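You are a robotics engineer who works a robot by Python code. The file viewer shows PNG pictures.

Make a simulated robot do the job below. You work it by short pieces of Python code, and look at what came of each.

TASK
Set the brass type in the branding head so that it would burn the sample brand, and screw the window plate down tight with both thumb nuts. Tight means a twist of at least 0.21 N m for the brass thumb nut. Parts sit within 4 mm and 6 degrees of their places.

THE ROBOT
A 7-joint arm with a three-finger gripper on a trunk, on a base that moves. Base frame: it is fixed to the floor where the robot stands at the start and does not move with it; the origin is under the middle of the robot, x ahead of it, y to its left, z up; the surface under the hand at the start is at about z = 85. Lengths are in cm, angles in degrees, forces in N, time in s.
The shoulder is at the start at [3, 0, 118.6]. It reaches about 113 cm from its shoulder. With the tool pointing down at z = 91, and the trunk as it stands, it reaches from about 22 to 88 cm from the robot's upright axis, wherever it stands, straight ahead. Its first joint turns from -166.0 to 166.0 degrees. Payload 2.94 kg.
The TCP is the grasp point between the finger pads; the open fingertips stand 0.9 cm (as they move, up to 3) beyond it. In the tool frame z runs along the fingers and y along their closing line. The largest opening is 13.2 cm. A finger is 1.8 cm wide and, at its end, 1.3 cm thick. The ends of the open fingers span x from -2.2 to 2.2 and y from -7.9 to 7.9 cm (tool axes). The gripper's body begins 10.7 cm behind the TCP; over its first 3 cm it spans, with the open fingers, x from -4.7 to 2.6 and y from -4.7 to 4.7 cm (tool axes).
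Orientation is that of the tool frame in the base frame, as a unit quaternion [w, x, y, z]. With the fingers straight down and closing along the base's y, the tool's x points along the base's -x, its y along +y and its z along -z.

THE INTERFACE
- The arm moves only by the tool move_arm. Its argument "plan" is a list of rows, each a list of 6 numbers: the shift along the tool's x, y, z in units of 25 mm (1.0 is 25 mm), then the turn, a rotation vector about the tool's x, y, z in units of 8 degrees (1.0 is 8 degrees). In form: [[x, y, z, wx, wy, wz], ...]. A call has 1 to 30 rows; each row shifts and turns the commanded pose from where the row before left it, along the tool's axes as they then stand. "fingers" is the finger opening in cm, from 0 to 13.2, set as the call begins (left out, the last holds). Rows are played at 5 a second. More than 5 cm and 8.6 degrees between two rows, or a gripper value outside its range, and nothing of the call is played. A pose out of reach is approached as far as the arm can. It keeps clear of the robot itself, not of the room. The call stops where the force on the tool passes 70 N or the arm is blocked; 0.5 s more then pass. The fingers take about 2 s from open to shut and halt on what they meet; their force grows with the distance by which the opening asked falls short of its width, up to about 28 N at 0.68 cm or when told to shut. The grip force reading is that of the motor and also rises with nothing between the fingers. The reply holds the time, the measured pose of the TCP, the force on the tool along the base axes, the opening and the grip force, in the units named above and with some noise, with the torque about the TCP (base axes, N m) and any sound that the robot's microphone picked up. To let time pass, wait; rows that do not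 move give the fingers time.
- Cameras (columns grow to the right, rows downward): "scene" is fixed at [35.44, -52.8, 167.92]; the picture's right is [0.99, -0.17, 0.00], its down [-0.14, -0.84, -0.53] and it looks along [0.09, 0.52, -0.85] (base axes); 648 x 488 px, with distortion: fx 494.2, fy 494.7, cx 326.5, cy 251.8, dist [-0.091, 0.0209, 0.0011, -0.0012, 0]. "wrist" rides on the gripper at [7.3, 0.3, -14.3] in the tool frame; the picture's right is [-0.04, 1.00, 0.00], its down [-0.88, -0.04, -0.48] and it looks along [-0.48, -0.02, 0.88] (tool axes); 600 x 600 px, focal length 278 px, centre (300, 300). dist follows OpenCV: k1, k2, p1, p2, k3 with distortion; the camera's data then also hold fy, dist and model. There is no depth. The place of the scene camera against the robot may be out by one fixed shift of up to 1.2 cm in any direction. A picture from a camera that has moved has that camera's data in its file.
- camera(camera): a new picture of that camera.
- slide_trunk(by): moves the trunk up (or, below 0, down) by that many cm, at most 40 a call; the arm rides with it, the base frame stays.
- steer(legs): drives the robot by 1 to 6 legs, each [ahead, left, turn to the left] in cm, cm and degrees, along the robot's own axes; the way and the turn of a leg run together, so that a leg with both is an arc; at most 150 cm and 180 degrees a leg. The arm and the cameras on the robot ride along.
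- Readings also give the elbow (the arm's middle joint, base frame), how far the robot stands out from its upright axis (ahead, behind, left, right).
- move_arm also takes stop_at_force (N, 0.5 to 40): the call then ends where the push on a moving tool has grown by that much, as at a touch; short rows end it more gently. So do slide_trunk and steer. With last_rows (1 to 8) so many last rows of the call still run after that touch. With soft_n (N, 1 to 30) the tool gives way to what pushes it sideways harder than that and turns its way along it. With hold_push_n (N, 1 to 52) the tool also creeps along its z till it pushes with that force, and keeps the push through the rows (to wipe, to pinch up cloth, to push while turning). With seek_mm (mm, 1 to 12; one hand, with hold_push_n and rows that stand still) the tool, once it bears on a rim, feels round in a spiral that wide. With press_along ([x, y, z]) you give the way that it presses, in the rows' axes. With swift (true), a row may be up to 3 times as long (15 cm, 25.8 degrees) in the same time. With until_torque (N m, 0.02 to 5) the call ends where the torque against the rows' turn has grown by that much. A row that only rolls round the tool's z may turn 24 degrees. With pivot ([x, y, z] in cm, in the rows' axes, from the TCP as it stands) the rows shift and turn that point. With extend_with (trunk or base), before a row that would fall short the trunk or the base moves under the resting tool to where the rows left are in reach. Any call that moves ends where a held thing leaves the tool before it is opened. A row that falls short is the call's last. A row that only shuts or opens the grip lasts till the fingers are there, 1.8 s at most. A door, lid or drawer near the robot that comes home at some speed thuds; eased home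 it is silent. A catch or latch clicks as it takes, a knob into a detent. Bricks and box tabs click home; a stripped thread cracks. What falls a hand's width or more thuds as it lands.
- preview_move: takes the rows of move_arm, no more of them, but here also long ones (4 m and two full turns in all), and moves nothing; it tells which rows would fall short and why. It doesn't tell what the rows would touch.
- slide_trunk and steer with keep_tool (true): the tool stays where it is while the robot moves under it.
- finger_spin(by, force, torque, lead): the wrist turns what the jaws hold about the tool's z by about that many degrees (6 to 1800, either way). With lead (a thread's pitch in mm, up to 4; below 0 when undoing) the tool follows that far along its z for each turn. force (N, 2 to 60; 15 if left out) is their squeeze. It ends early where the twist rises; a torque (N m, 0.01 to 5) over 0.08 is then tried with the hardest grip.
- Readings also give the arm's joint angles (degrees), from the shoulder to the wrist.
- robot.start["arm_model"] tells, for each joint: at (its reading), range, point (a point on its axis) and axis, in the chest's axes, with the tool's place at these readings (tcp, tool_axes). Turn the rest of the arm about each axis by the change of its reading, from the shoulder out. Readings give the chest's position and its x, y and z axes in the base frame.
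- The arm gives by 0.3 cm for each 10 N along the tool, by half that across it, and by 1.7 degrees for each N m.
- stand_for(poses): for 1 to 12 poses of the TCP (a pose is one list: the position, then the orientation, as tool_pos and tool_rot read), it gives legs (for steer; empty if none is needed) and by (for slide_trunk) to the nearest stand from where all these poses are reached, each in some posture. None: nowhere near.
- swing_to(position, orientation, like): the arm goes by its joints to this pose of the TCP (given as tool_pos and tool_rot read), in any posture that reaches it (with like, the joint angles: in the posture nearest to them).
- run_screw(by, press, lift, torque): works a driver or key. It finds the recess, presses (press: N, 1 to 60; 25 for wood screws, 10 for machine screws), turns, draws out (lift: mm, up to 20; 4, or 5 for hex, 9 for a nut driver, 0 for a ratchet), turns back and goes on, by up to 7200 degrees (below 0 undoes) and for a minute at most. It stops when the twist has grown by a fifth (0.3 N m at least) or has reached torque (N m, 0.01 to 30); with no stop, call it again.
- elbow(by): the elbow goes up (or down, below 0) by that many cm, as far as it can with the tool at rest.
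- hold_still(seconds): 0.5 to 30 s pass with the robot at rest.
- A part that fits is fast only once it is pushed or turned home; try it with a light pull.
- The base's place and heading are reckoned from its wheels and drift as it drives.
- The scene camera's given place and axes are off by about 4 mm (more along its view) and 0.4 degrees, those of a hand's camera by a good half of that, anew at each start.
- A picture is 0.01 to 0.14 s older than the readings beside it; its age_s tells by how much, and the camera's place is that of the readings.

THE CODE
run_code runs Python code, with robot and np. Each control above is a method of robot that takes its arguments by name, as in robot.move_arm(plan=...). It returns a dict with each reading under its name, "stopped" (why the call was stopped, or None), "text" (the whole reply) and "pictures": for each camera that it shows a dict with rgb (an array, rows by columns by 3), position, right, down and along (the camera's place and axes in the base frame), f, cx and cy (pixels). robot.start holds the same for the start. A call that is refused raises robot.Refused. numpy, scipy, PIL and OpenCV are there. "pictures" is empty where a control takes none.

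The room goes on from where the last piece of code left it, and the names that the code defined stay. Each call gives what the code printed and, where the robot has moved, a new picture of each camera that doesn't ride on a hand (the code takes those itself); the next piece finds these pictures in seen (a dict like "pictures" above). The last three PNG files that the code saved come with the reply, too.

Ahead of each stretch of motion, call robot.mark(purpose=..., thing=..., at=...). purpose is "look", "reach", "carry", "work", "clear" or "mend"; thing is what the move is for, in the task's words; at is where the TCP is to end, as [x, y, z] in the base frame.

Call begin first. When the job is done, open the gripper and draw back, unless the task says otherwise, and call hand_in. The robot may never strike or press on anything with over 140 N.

Request:
begin()

```text
The code runs in /workdir/runs/start0.
time_s: 0.0
tool_pos: [53.72, 4.72, 111.79]
tool_rot: [0.0, 0.001, 1.0, -0.001]
contact_force: [-1.2, -0.6, -0.5]
ft_torque: [-0.01, 0.0, -0.01]
gripper_width: 13.22
gripper_force: 0.0
joint angles: [-5.1, 3.0, 22.1, 100.3, 0.0, 54.3, 5.1]
elbow: [17.26, 1.21, 159.47]
trunk travel left (down, up): [-25.0, 29.0]
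robot x, y, heading: [0.23, -0.23, -0.1]
stands out: [59.2, 27.0, 27.5, 27.0]
chest position: [0.44, 0.18, 118.56]
chest axes: [[1.0, 0.0, -0.0039], [0.0, 1.0, -0.0012], [0.0039, 0.0012, 1.0]]
at 0 s; pictures: scene
```

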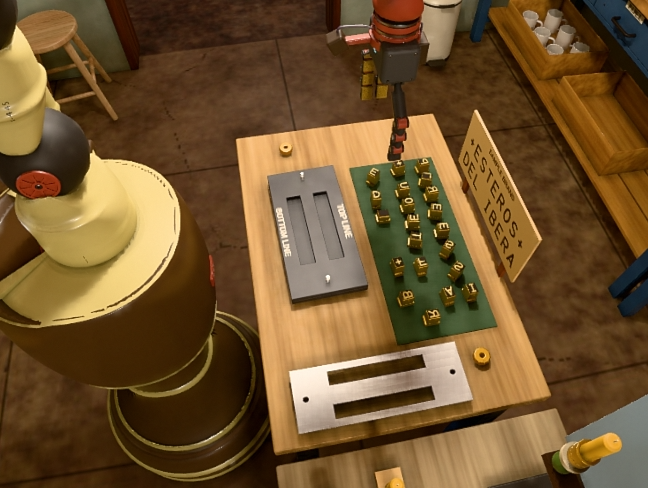

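```python
import numpy as np, cv2, json
from PIL import Image
print(robot.start.keys())
for k,v in robot.start.items():
    if k not in('pictures',): print(k, v)
w=robot.camera(camera='wrist')
print(w['text'])
p=w['pictures']['wrist']
print({k:v for k,v in p.items() if k!='rgb'})
Image.fromarray(p['rgb']).resize((1200,1200),Image.LANCZOS).save('w0.png')
s=robot.start['pictures']['scene']
print({k:v for k,v in s.items() if k!='rgb'})
Image.fromarray(s['rgb']).crop((220,90,570,460)).resize((1400,1480),Image.LANCZOS).save('s0.png')
```

```text
dict_keys(['stopped', 'text', 'time_s', 'tool_pos', 'tool_rot', 'contact_force', 'ft_torque', 'gripper_width', 'gripper_force', 'joint angles', 'elbow', 'trunk travel left (down, up)', 'robot x, y, heading', 'stands out', 'chest position', 'chest axes', 'pictures', 'arm_model'])
stopped None
text time_s: 0.0
tool_pos: [53.72, 4.72, 111.79]
tool_rot: [0.0, 0.001, 1.0, -0.001]
contact_force: [-1.2, -0.6, -0.5]
ft_torque: [-0.01, 0.0, -0.01]
gripper_width: 13.22
gripper_force: 0.0
joint angles: [-5.1, 3.0, 22.1, 100.3, 0.0, 54.3, 5.1]
elbow: [17.26, 1.21, 159.47]
trunk travel left (down, up): [-25.0, 29.0]
robot x, y, heading: [0.23, -0.23, -0.1]
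stands out: [59.2, 27.0, 27.5, 27.0]
chest position: [0.44, 0.18, 118.56]
chest axes: [[1.0, 0.0, -0.0039], [0.0, 1.0, -0.0012], [0.0039, 0.0012, 1.0]]
time_s 0.0
tool_pos [53.72, 4.72, 111.79]
tool_rot [0.0, 0.001, 1.0, -0.001]
contact_force [-1.2, -0.6, -0.5]
ft_torque [-0.01, 0.0, -0.01]
gripper_width 13.22
gripper_force 0.0
joint angles [-5.1, 3.0, 22.1, 100.3, 0.0, 54.3, 5.1]
elbow [17.26, 1.21, 159.47]
trunk travel left (down, up) [-25.0, 29.0]
robot x, y, heading [0.23, -0.23, -0.1]
stands out [59.2, 27.0, 27.5, 27.0]
chest position [0.44, 0.18, 118.56]
chest axes [[1.0, 0.0, -0.0039], [0.0, 1.0, -0.0012], [0.0039, 0.0012, 1.0]]
arm_model {'at': [-5.12, 3.05, 22.15, 100.32, -0.01, 54.33, 5.12], 'range': [[-164.0, 164.0], [-84.0, 118.0], [-26.0, 95.0], [2.0, 147.0], [-164.0, 164.0], [-115.0, 115.0], [-172.0, 172.0]], 'point': [[2.61, -0.12, -17.68], [2.54, -0.15, 0.12], [3.64, -0.07, 22.45], [16.79, 1.09, 40.97], [29.92, 2.27, 36.73], [52.75, 4.33, 20.52], [52.79, 4.34, 13.52]], 'axis': [[0.0039, 0.0012, -1.0], [-0.0892, 0.996, 0.0009], [-0.0892, 0.996, 0.0009], [-0.0892, 0.996, 0.0009], [0.813, 0.0733, -0.5776], [-0.0893, 0.996, 0.0008], [0.0067, 0.0014, -1.0]], 'slides': [False, False, False, False, False, False, False], 'tcp': [52.92, 4.37, -6.28], 'tool_axes': [[-1.0, 0.0, -0.0067], [0.0, 1.0, 0.0014], [0.0067, 0.0014, -1.0]]}
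taken
{'position': array([ 46.59,   5.06, 126.03]), 'right': array([4.290e-02, 9.991e-01, 3.000e-04]), 'down': array([ 0.8796, -0.0379,  0.4743]), 'along': array([ 0.4739, -0.0201, -0.8804]), 'f': 278.1, 'cx': 300.0, 'cy': 300.0, 'age_s': 0.035}
{'position': array([ 35.44, -52.8 , 167.92]), 'right': array([ 0.9859, -0.1673,  0.    ]), 'down': array([-0.1419, -0.8361, -0.5299]), 'along': array([ 0.0886,  0.5224, -0.8481]), 'f': 494.2, 'cx': 326.5, 'cy': 251.8, 'fy': 494.7, 'dist': array([-0.091 ,  0.0209,  0.0011, -0.0012,  0.    ]), 'model': 'radial', 'age_s': 0.076}
at 0 s; pictures: w0.png, s0.png
```

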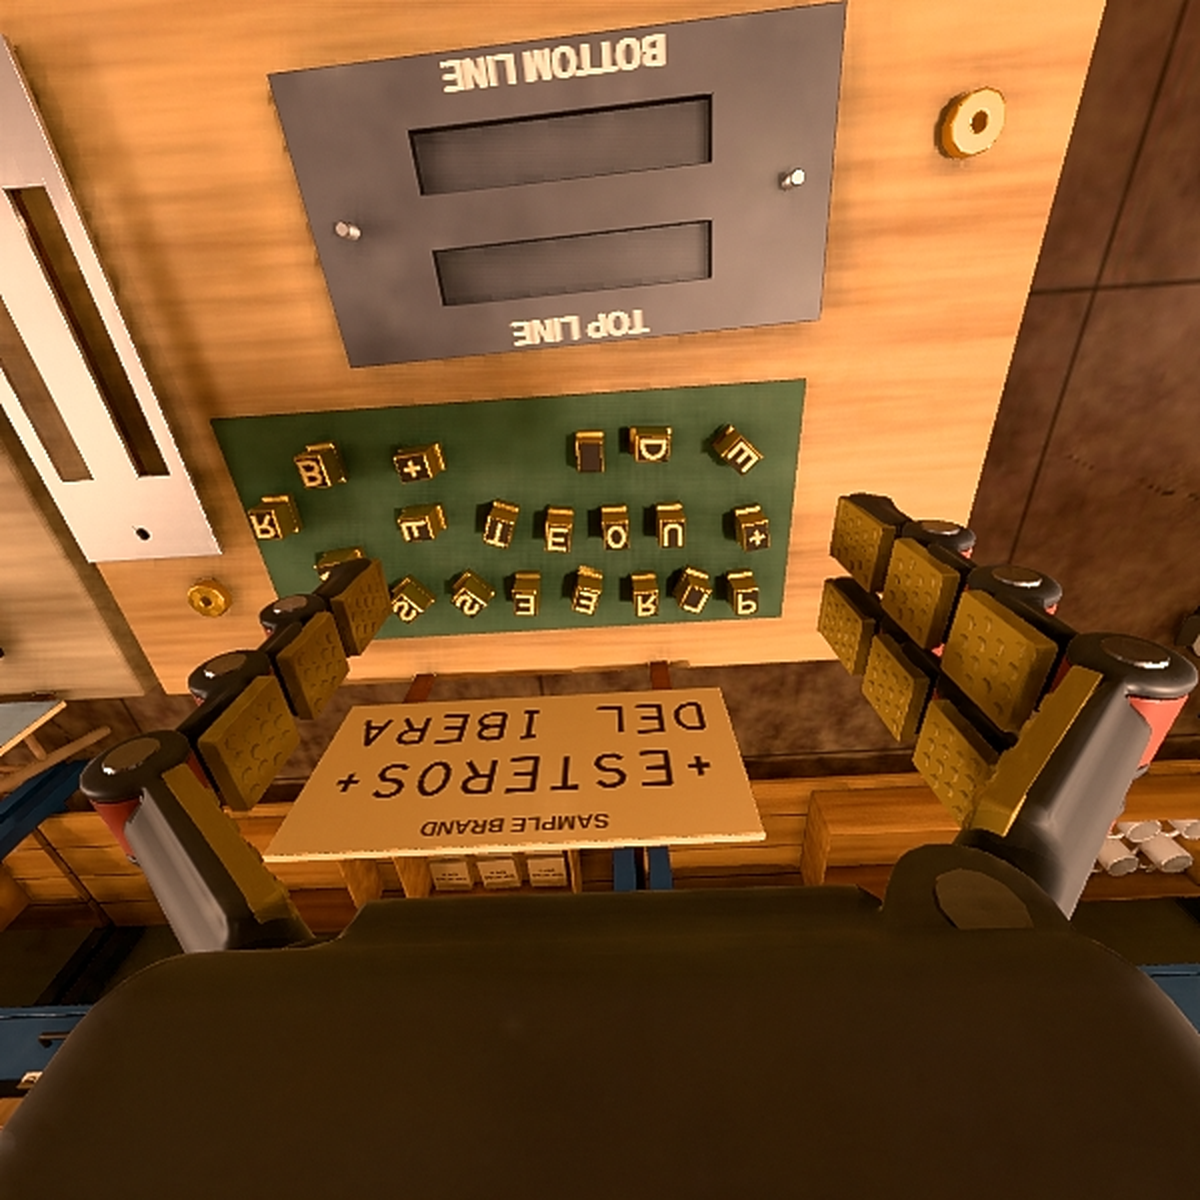

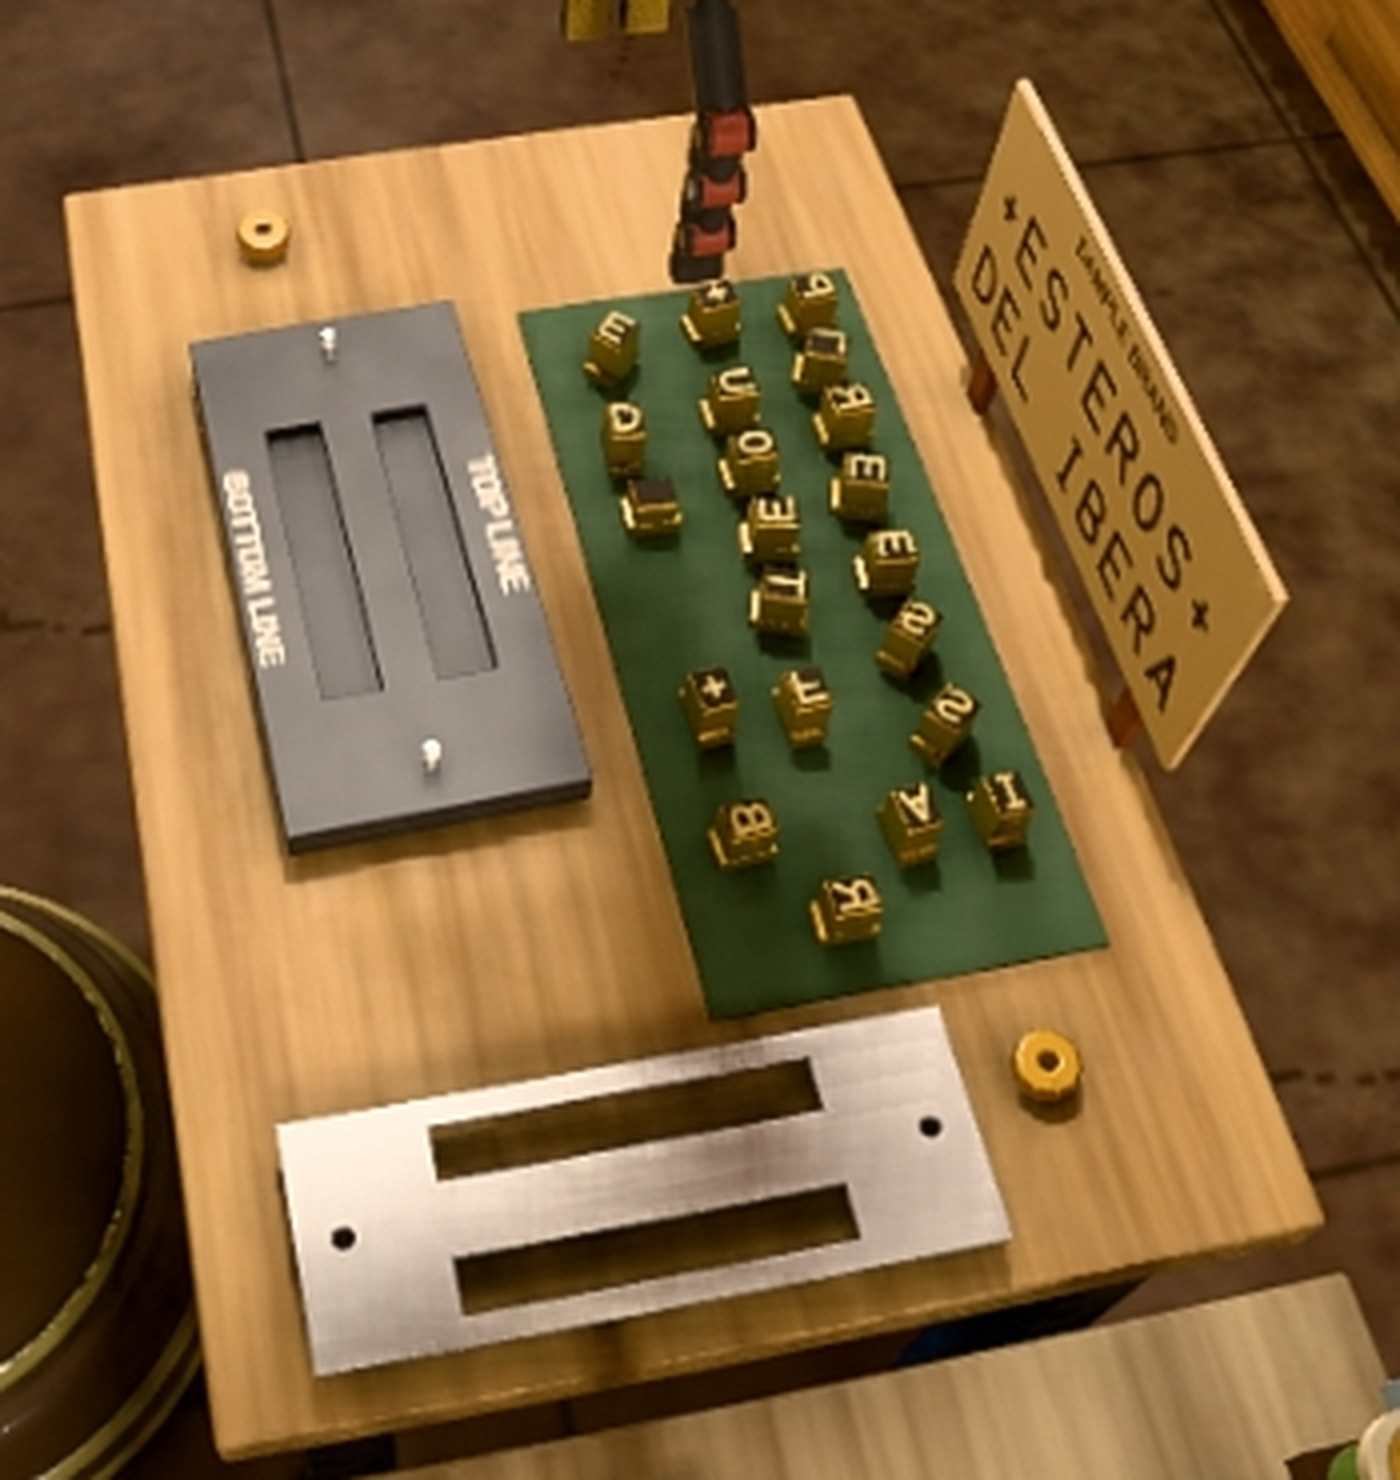

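```python
def grab(cam,n=8):
    ims=[];ps=[]
    for i in range(n):
        r=robot.camera(camera=cam); p=r['pictures'][cam]; ims.append(p['rgb'].astype(np.float32)); ps.append(p)
    q=dict(ps[-1]); q['rgb']=np.mean(ims,0)
    for k in('position','right','down','along'):
        q[k]=np.mean([np.array(p[k],float) for p in ps],0)
    q['sd']=np.std([p['position'] for p in ps],0)
    return q
def crop(p,box,s,name,gam=1.0,rot=False):
    im=p['rgb'] if isinstance(p,dict) else p
    x0,y0,x1,y1=box
    a=np.clip(im[y0:y1,x0:x1],0,255).astype(np.float32)
    a=cv2.resize(a,None,fx=s,fy=s,interpolation=cv2.INTER_CUBIC)
    a=(np.clip(a/255,0,1)**gam*255).astype(np.uint8)
    if rot: a=a[::-1,::-1]
    Image.fromarray(a).save(name)
import time
t=time.time()
W0=grab('wrist',12); S0=grab('scene',12)
print(time.time()-t, W0['sd'], W0['position'])
print(robot.camera(camera='scene').keys())
crop(W0,(110,200,270,330),9,'a.png',0.8)
crop(W0,(250,200,410,330),9,'b.png',0.8)
crop(S0,(355,150,495,335),8,'c.png',0.8)
```

```text
15.01106858253479 [7.10542736e-15 8.88178420e-16 1.42108547e-14] [ 46.59   5.06 126.03]
dict_keys(['stopped', 'text', 'taken', 'pictures'])
at 0 s; pictures: a.png, b.png, c.png
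```

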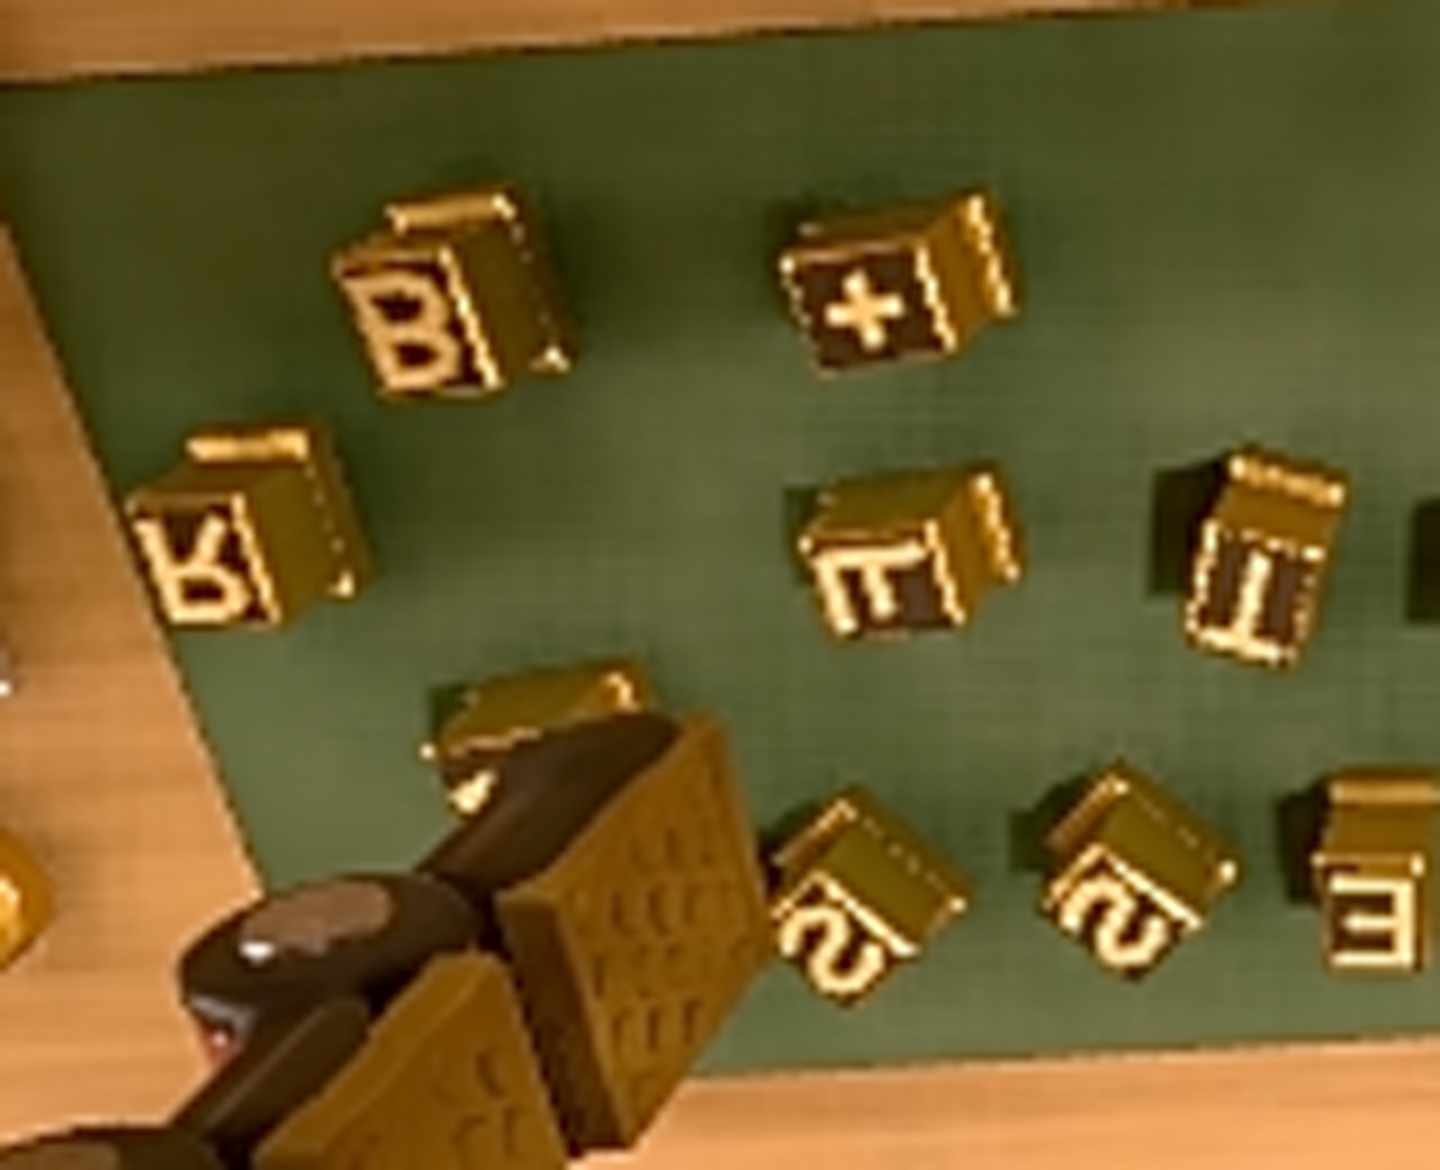

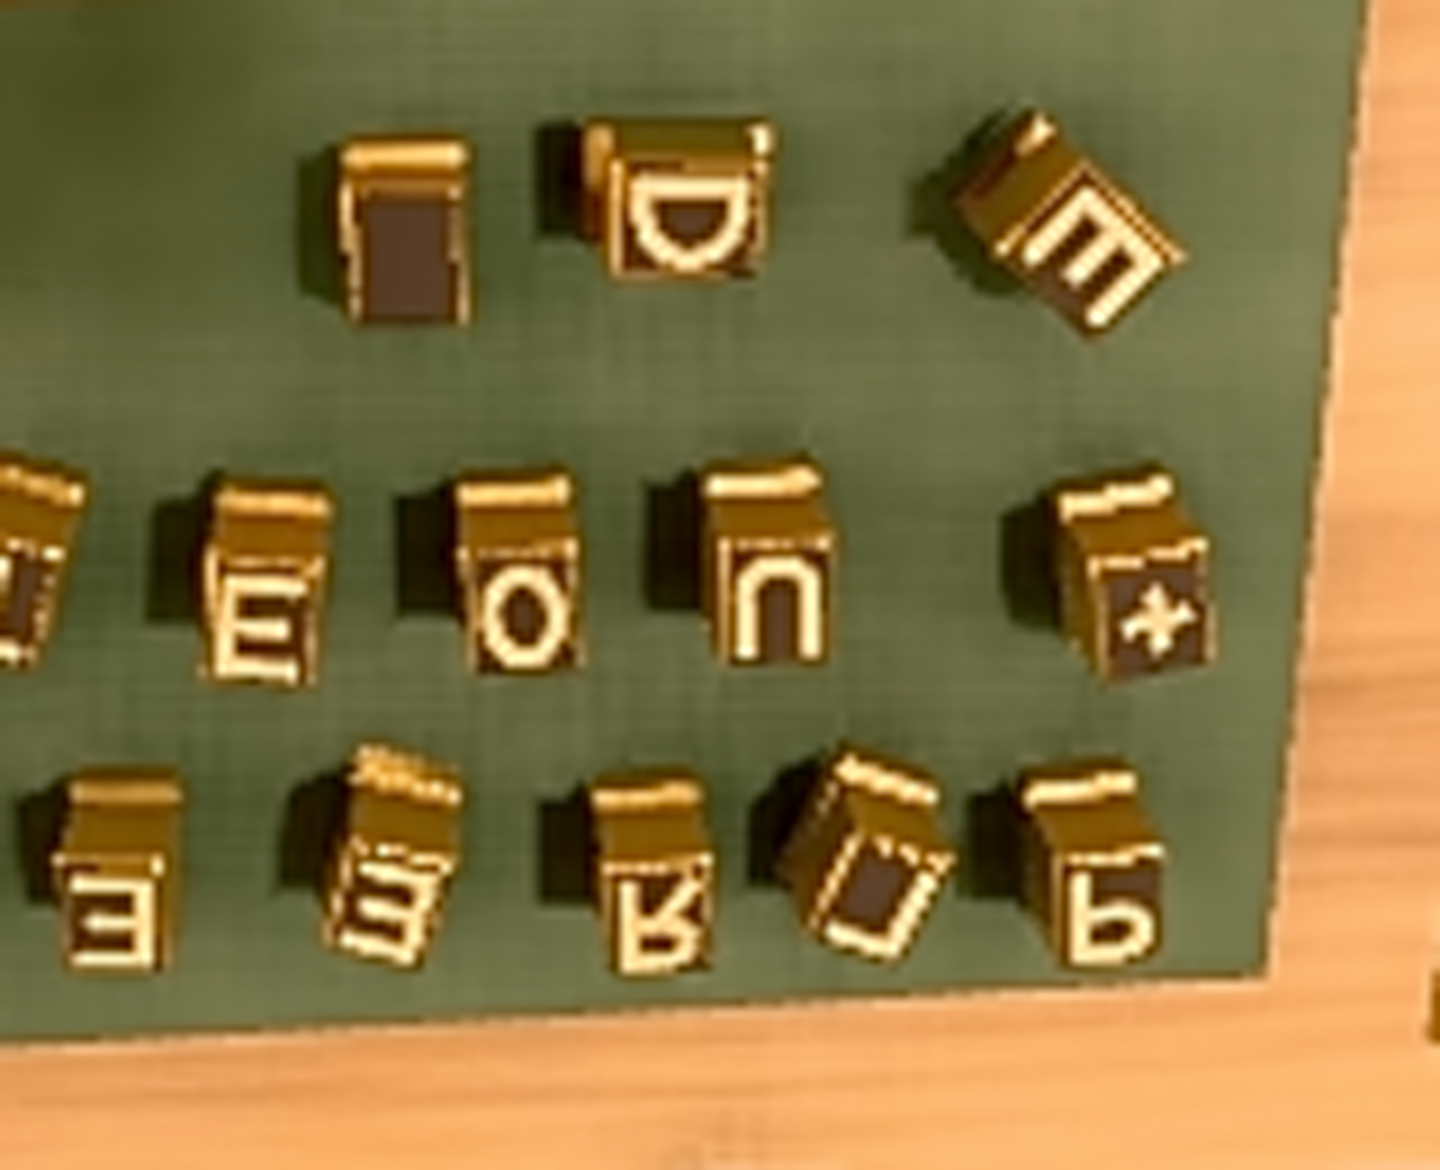

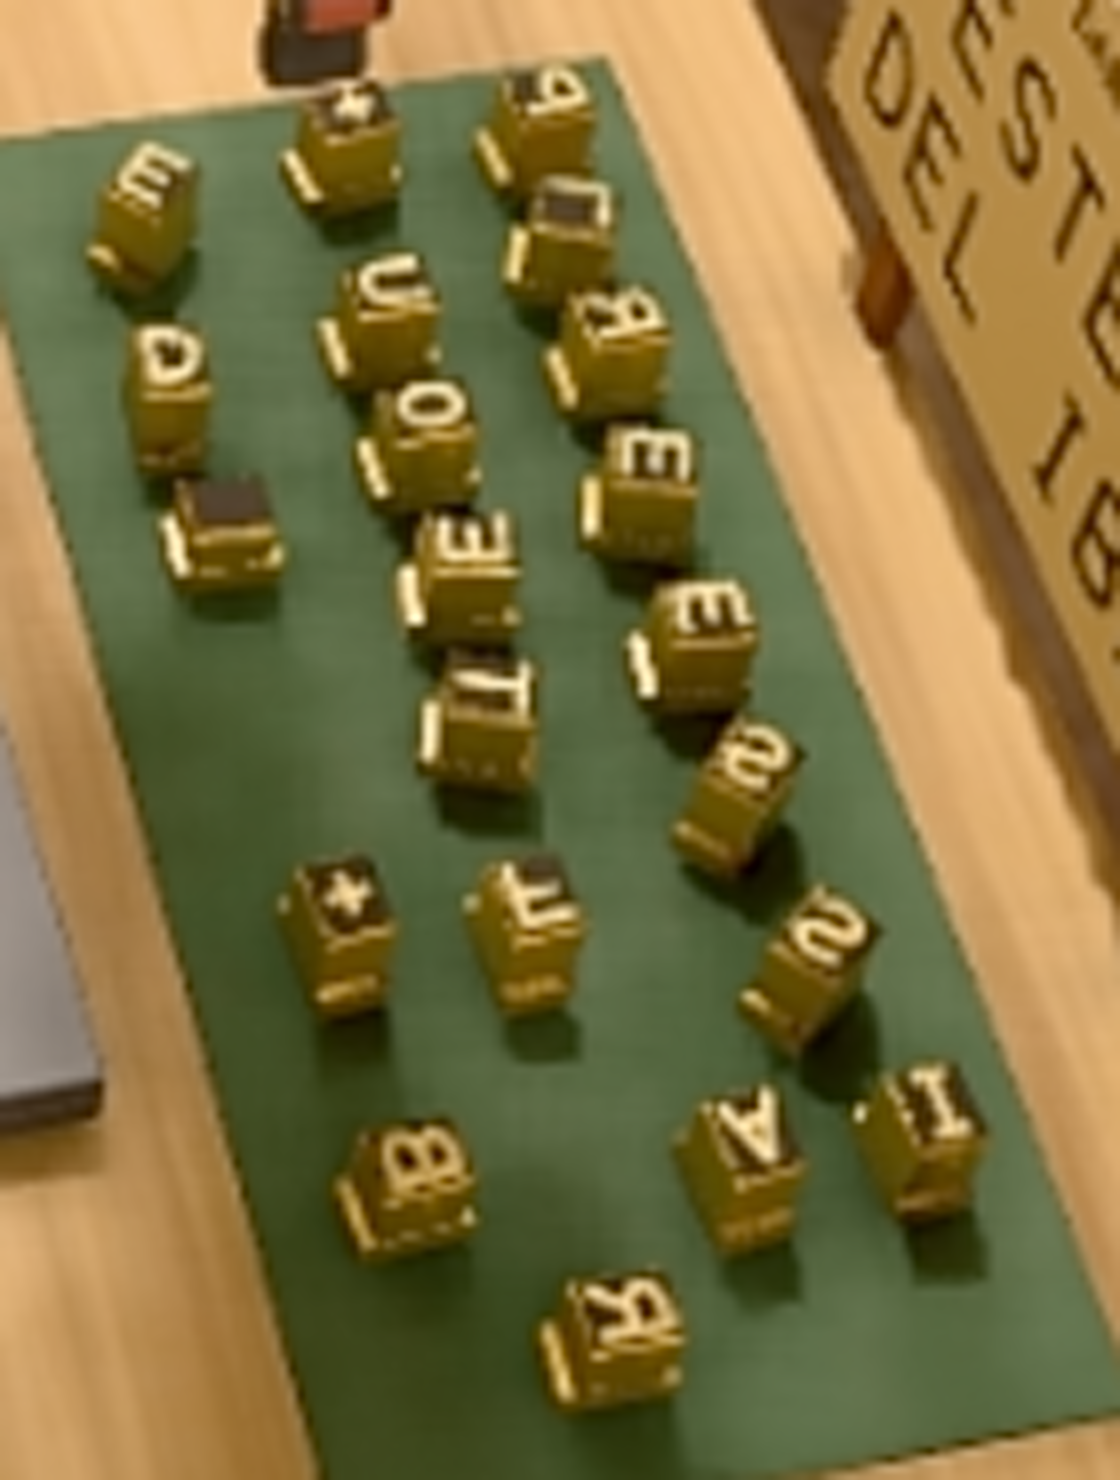

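```python
crop(W0,(125,0,435,195),5,'a.png',0.8)
crop(S0,(255,135,385,315),8,'b.png',0.8)
crop(S0,(280,330,510,440),6,'c.png',1.0)
```

```text
at 0 s; pictures: a.png, b.png, c.png
```

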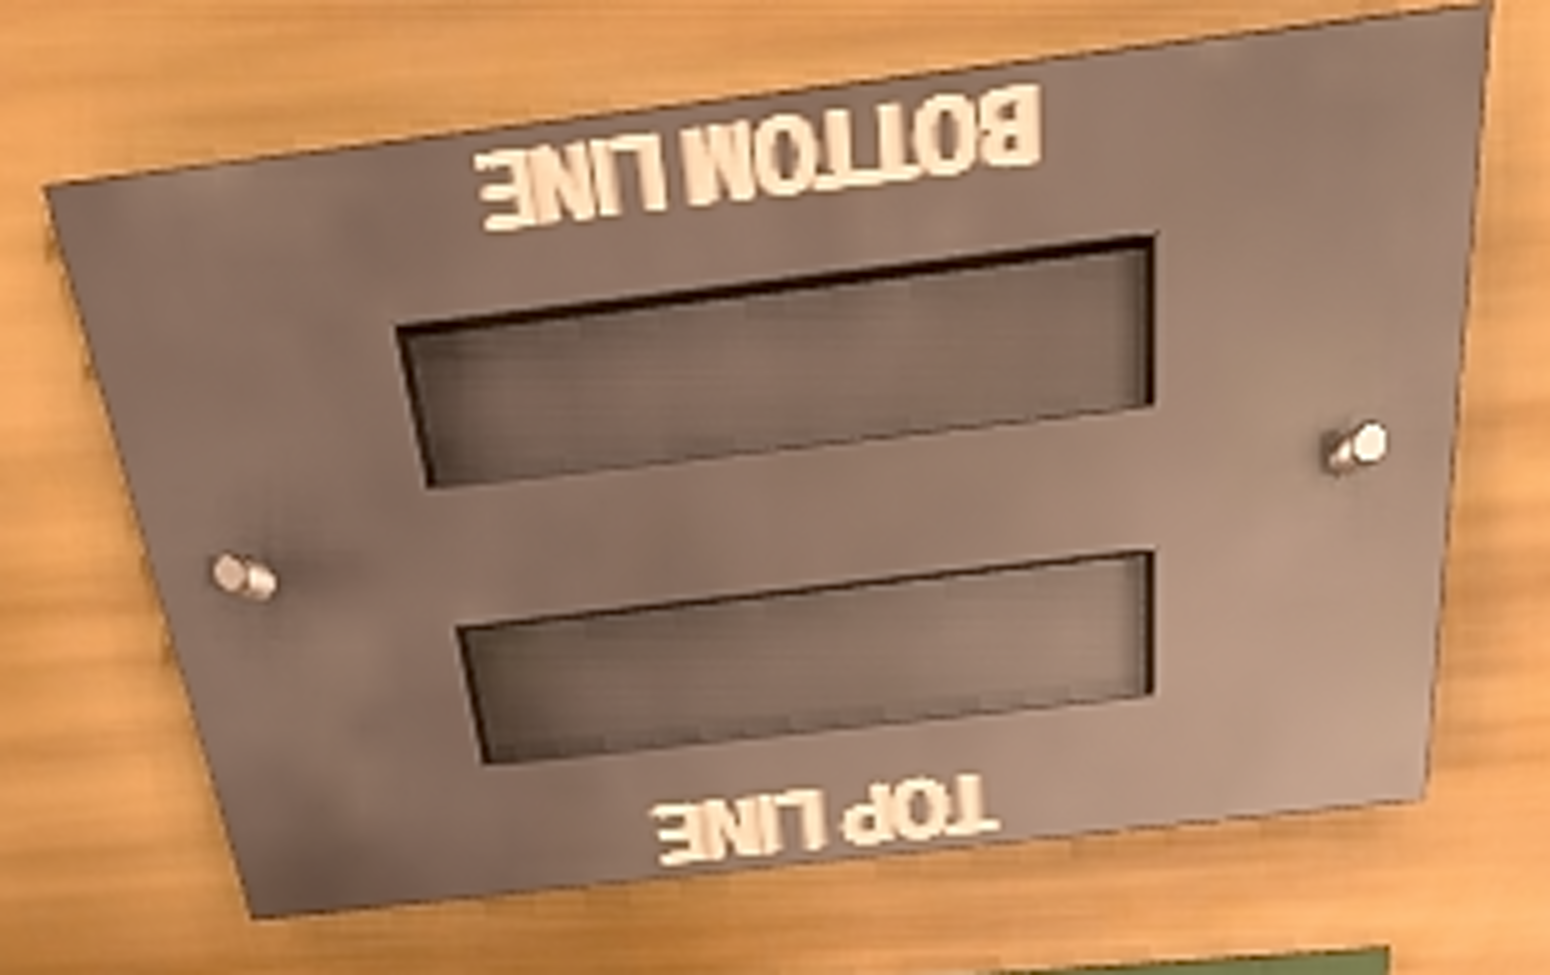

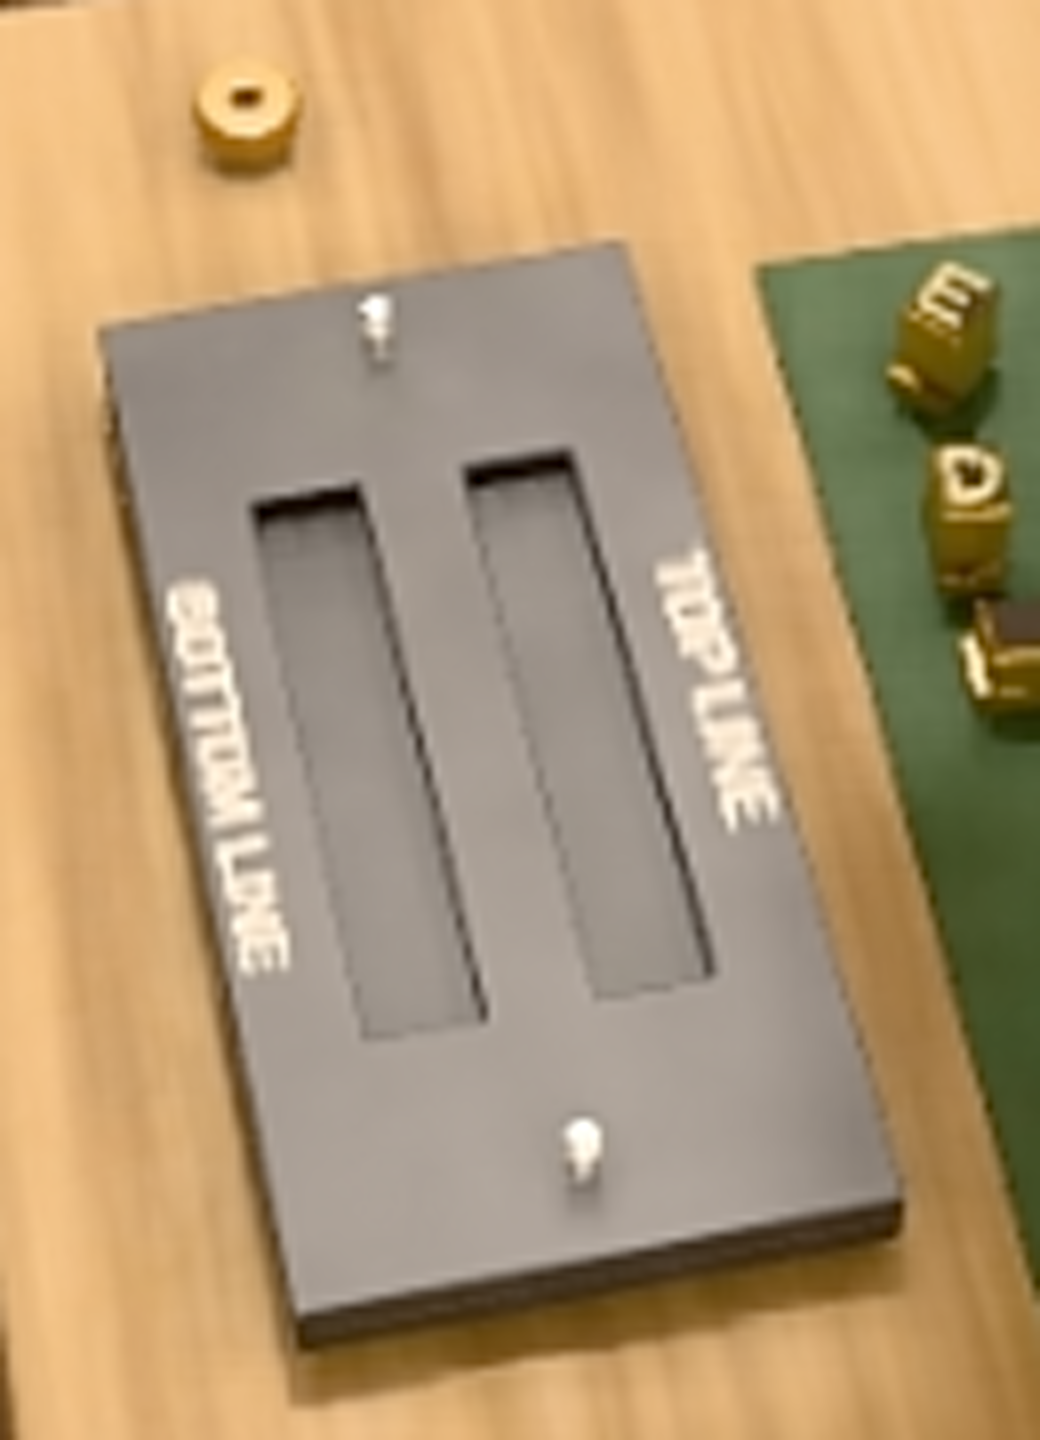

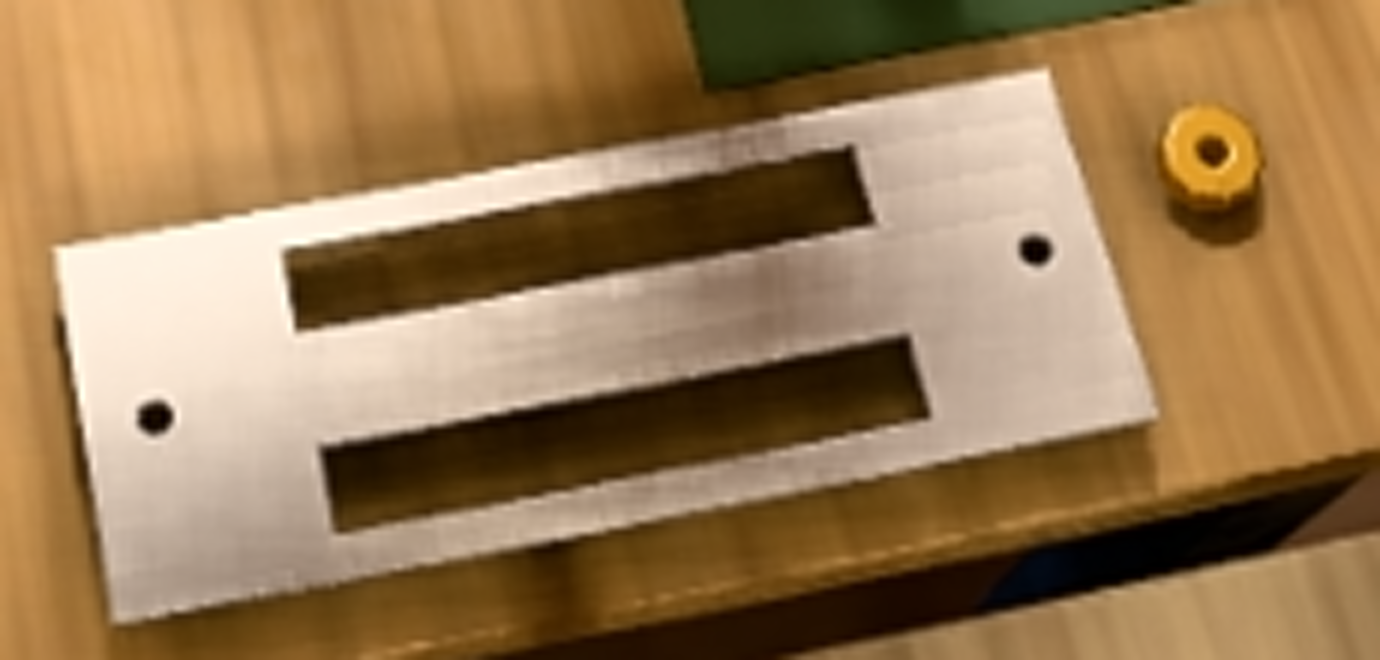

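```python
from scipy.spatial.transform import Rotation as Rot
from scipy.optimize import least_squares
def Rc(p):
    M=np.array([p['right'],p['down'],p['along']],float).T
    U,_,Vt=np.linalg.svd(M); return U@Vt
def Kd(p):
    K=np.array([[p['f'],0,p['cx']],[0,p.get('fy',p['f']),p['cy']],[0,0,1.]])
    return K,np.array(p.get('dist',np.zeros(5)),float)
# continuous pixel coords: pixel i covers [i,i+1)
def proj(p,X):
    X=np.atleast_2d(np.array(X,float)); c=(X-p['position'])@Rc(p)
    K,d=Kd(p); x=c[:,0]/c[:,2]; y=c[:,1]/c[:,2]; r2=x*x+y*y
    k=1+d[0]*r2+d[1]*r2**2+d[4]*r2**3
    xd=x*k+2*d[2]*x*y+d[3]*(r2+2*x*x); yd=y*k+d[2]*(r2+2*y*y)+2*d[3]*x*y
    return np.c_[K[0,0]*xd+K[0,2],K[1,1]*yd+K[1,2]]
def ray(p,uv):
    K,d=Kd(p); uv=np.array(uv,float).reshape(-1,1,2)
    n=cv2.undistortPoints(uv,K,d).reshape(-1,2)
    v=np.c_[n,np.ones(len(n))]@Rc(p).T
    return v/np.linalg.norm(v,axis=1,keepdims=True)
def onz(p,uv,z):
    v=ray(p,uv); return p['position']+v*((z-p['position'][2])/v[:,2])[:,None]
def tri(obs):
    A=np.zeros((3,3));b=np.zeros(3)
    for p,uv in obs:
        v=ray(p,uv)[0]; M=np.eye(3)-np.outer(v,v); A+=M; b+=M@p['position']
    X=np.linalg.solve(A,b)
    return X,[np.round(proj(p,X)[0]-uv,2) for p,uv in obs]
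wa=lambda X,Y:np.array([125+X/5,Y/5]); sb=lambda X,Y:np.array([255+X/8,135+Y/8]); sc=lambda X,Y:np.array([280+X/6,330+Y/6])
pairs={'h_near_right':(wa(45,187),sb(296,1314)),'h_near_left':(wa(1490,2),sb(99,329)),'h_far_left':(wa(1424,797),sb(624,241)),'h_far_right':(wa(251,918),sb(903,1198)),
'B nr':(wa(395,325),sb(362,1040)),'B nl':(wa(1157,234),sb(250,503)),'B fl':(wa(1155,405),sb(362,484)),'B fr':(wa(428,489),sb(488,1021)),
'T nr':(wa(456,627),sb(595,1000)),'T nl':(wa(1155,549),sb(463,466)),'T fl':(wa(1154,694),sb(574,448)),'T fr':(wa(483,765),sb(716,976)),
'stud r':(wa(231,572),sb(583,1135)),'stud l':(wa(1370,441),sb(375,308)),
'mat nl':(np.array([402.8,189.2]),sb(755,267)),'mat nr':(np.array([105.5,210]),sc(705,92)),
'nut l':(np.array([490.5,61]),sb(246,97)),'nut r':(np.array([103.5,300]),sc(1213,150)),
'plate hole far':(np.array([71.5,266.7]),sc(1036,250)),'plate fl':(np.array([110.5,277]),sc(1047,68)),'plate fr':(np.array([45,281]),sc(1158,416))}
for k,(a,b) in pairs.items():
    X,e=tri([(W0,a),(S0,b)]); print(k,np.round(X,2),e)
```

```text
h_near_right [ 35.72 -11.96  87.24] [array([0.25, 3.65]), array([-1.58, -0.3 ])]
h_near_left [34.37 17.6  87.75] [array([-2.37,  4.13]), array([-1.28, -0.75])]
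h_far_left [48.58 18.58 87.28] [array([-1.25,  3.53]), array([-1.85, -0.14])]
h_far_right [ 49.98 -11.34  87.03] [array([0.2 , 2.24]), array([-1.45,  0.16])]
B nr [38.24 -5.08 87.25] [array([-0.12,  2.95]), array([-1.33, -0.24])]
B nl [37.56 11.3  87.45] [array([-1.54,  4.07]), array([-1.55, -0.58])]
B fl [40.47 11.42 87.43] [array([-1.39,  3.94]), array([-1.68, -0.48])]
B fr [41.2  -4.98 87.11] [array([-0.11,  3.37]), array([-1.67, -0.19])]
T nr [43.85 -4.83 87.06] [array([-0.06,  2.75]), array([-1.48, -0.08])]
T nl [43.12 11.58 87.37] [array([-1.19,  3.72]), array([-1.74, -0.35])]
T fl [46.05 11.75 87.25] [array([-1.  ,  3.65]), array([-1.87, -0.2 ])]
T fr [46.79 -4.69 87.09] [array([-0.02,  2.79]), array([-1.61,  0.03])]
stud r [42.75 -9.29 88.67] [array([0.15, 3.36]), array([-1.75, -0.1 ])]
stud l [41.53 15.73 89.22] [array([-1.64,  3.56]), array([-1.47, -0.47])]
mat nl [52.35 19.   84.96] [array([-0.76,  3.21]), array([-1.87,  0.12])]
mat nr [ 53.11 -23.09  84.88] [array([0.25, 1.36]), array([-1.03,  0.18])]
nut l [39.26 25.83 87.23] [array([-2.8,  3.5]), array([-1.28, -0.75])]
nut r [ 67.   -27.93  86.08] [array([0.32, 1.58]), array([-1.41,  0.57])]
plate hole far [ 60.81 -30.05  86.75] [array([0.34, 1.57]), array([-1.34,  0.41])]
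plate fl [ 62.75 -24.82  86.71] [array([0.3 , 1.54]), array([-1.29,  0.45])]
plate fr [ 62.89 -35.2   86.7 ] [array([0.24, 1.  ]), array([-0.9,  0.3])]
at 0 s; pictures: none, as the robot has not moved
```

```python
from scipy.ndimage import map_coordinates, gaussian_filter
import copy
a=robot.camera(camera='wrist')['pictures']['wrist']['rgb'].astype(float); b=robot.camera(camera='wrist')['pictures']['wrist']['rgb'].astype(float)
print('noise',np.std(a-b)/1.414)
def adj(p,d):
    q=dict(p); R=Rot.from_rotvec(np.radians(d[3:6])).as_matrix()@Rc(p)
    q['position']=np.array(p['position'])+d[:3]; q['right'],q['down'],q['along']=R.T; return q
keys=list(pairs)
X0=np.array([tri([(W0,pairs[k][0]),(S0,pairs[k][1])])[0] for k in keys])
def res(v):
    S=adj(S0,v[:6]); W=adj(W0,v[6:12]); X=v[12:].reshape(-1,3)
    r=[((proj(W,X)-np.array([pairs[k][0] for k in keys]))/0.4).ravel(),((proj(S,X)-np.array([pairs[k][1] for k in keys]))/0.4).ravel(),v[:3]/0.8,v[3:6]/0.3,v[6:9]/0.2,v[9:12]/0.2]
    r.append((X[:12,2]-X[:12,2].mean())/0.02); r.append([(X[12,2]-X[13,2])/0.02,(X[14,2]-X[15,2])/0.02,(X[16,2]-X[17,2])/0.02,(X[18,2]-X[19,2])/0.02,(X[18,2]-X[20,2])/0.02])
    return np.concatenate(r)
o=least_squares(res,np.r_[np.zeros(12),X0.ravel()])
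print(np.round(o.x[:12],2),o.cost)
for k,X in zip(keys,o.x[12:].reshape(-1,3)): print(k,np.round(X,2))
S1=adj(S0,o.x[:6]); W1=adj(W0,o.x[6:12])
def ortho(p,z,xr,yr,s=40,gam=0.8):
    # robot's view: up=+x, right=-y
    xs=np.arange(xr[1],xr[0],-1/s); ys=np.arange(yr[1],yr[0],-1/s)
    Y,X=np.meshgrid(ys,xs); uv=proj(p,np.c_[X.ravel(),Y.ravel(),np.full(X.size,z)])-0.5
    im=cv2.remap(p['rgb'].astype(np.float32),uv[:,0].reshape(X.shape).astype(np.float32),uv[:,1].reshape(X.shape).astype(np.float32),cv2.INTER_CUBIC)
    return (np.clip(im/255,0,1)**gam*255).astype(np.uint8)
wb=lambda X,Y:np.array([250+X/9,200+Y/9]); wl=lambda X,Y:np.array([110+X/9,200+Y/9]); sm=lambda X,Y:np.array([355+X/8,150+Y/8])
tp={'O':(wb(524,616),sm(432,405)),'+1':(wb(1158,621),sm(352,103)),'+2':(wl(864,310),sm(346,893)),'D':(wb(690,220),sm(171,354)),'blank':(wb(408,258),sm(224,497)),'B':(wl(410,332),sm(425,1158))}
for k,(a,b) in tp.items():
    X,e=tri([(W1,a),(S1,b)]); print(k,np.round(X,2),e)
```

```text
noise 0.7787276706976496
[-0.15  0.04  0.02  0.01  0.16  0.28  0.01 -0.   -0.    0.03 -0.03 -0.11] 5.90503798464063
h_near_right [ 35.38 -11.93  87.04]
h_near_left [33.9  18.07 87.04]
h_far_left [48.26 18.78 87.04]
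h_far_right [ 49.7  -11.26  87.04]
B nr [37.94 -5.02 87.04]
B nl [37.18 11.54 87.04]
B fl [40.11 11.65 87.04]
B fr [40.9  -4.9  87.04]
T nr [43.57 -4.76 87.04]
T nl [42.79 11.79 87.04]
T fl [45.72 11.91 87.04]
T fr [46.49 -4.62 87.04]
stud r [42.45 -9.22 88.62]
stud l [41.19 16.08 88.63]
mat nl [52.02 19.08 84.94]
mat nr [ 52.85 -22.98  84.94]
nut l [38.85 26.63 86.24]
nut r [ 66.64 -27.76  86.24]
plate hole far [ 60.5  -29.9   86.84]
plate fl [ 62.41 -24.67  86.84]
plate fr [ 62.58 -35.02  86.84]
O [61.71  5.6  88.45] [array([-0.01, -0.08]), array([ 0.05, -0.02])]
+1 [62.14 15.72 88.67] [array([-0.04, -0.27]), array([ 0.17, -0.09])]
+2 [56.09 -8.13 88.5 ] [array([-0.03, -0.26]), array([ 0.18, -0.05])]
D [55.5   8.26 88.47] [array([ 0.  , -0.16]), array([ 0.1 , -0.03])]
blank [56.    4.03 87.87] [array([-0.01, -0.32]), array([ 0.21, -0.06])]
B [ 56.19 -15.14  88.39] [array([0.01, 0.08]), array([-0.06,  0.01])]
at 0 s; pictures: none, as the robot has not moved
```

```python
def grid_ortho(p,z,xr,yr,s,name,gam=0.8):
    im=ortho(p,z,xr,yr,s,gam).copy()
    for x in range(int(np.ceil(xr[0])),int(xr[1])+1):
        r=int(round((xr[1]-x)*s)); cv2.line(im,(0,r),(12,r),(255,255,255),1); cv2.putText(im,str(x),(14,r+4),0,0.4,(255,255,255),1)
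    for y in range(int(np.ceil(yr[0])),int(yr[1])+1):
        c=int(round((yr[1]-y)*s)); cv2.line(im,(c,0),(c,12),(255,255,255),1); cv2.putText(im,str(y),(c-8,26),0,0.4,(255,255,255),1)
    if name: Image.fromarray(im).save(name)
    return im
grid_ortho(W1,88.45,(51,73),(-4,20),60,'a.png')
grid_ortho(W1,88.45,(51,73),(-24,0),60,'b.png')
grid_ortho(S1,88.45,(51,73),(-24,0),60,'c.png')
```

```text
at 0 s; pictures: a.png, b.png, c.png
```

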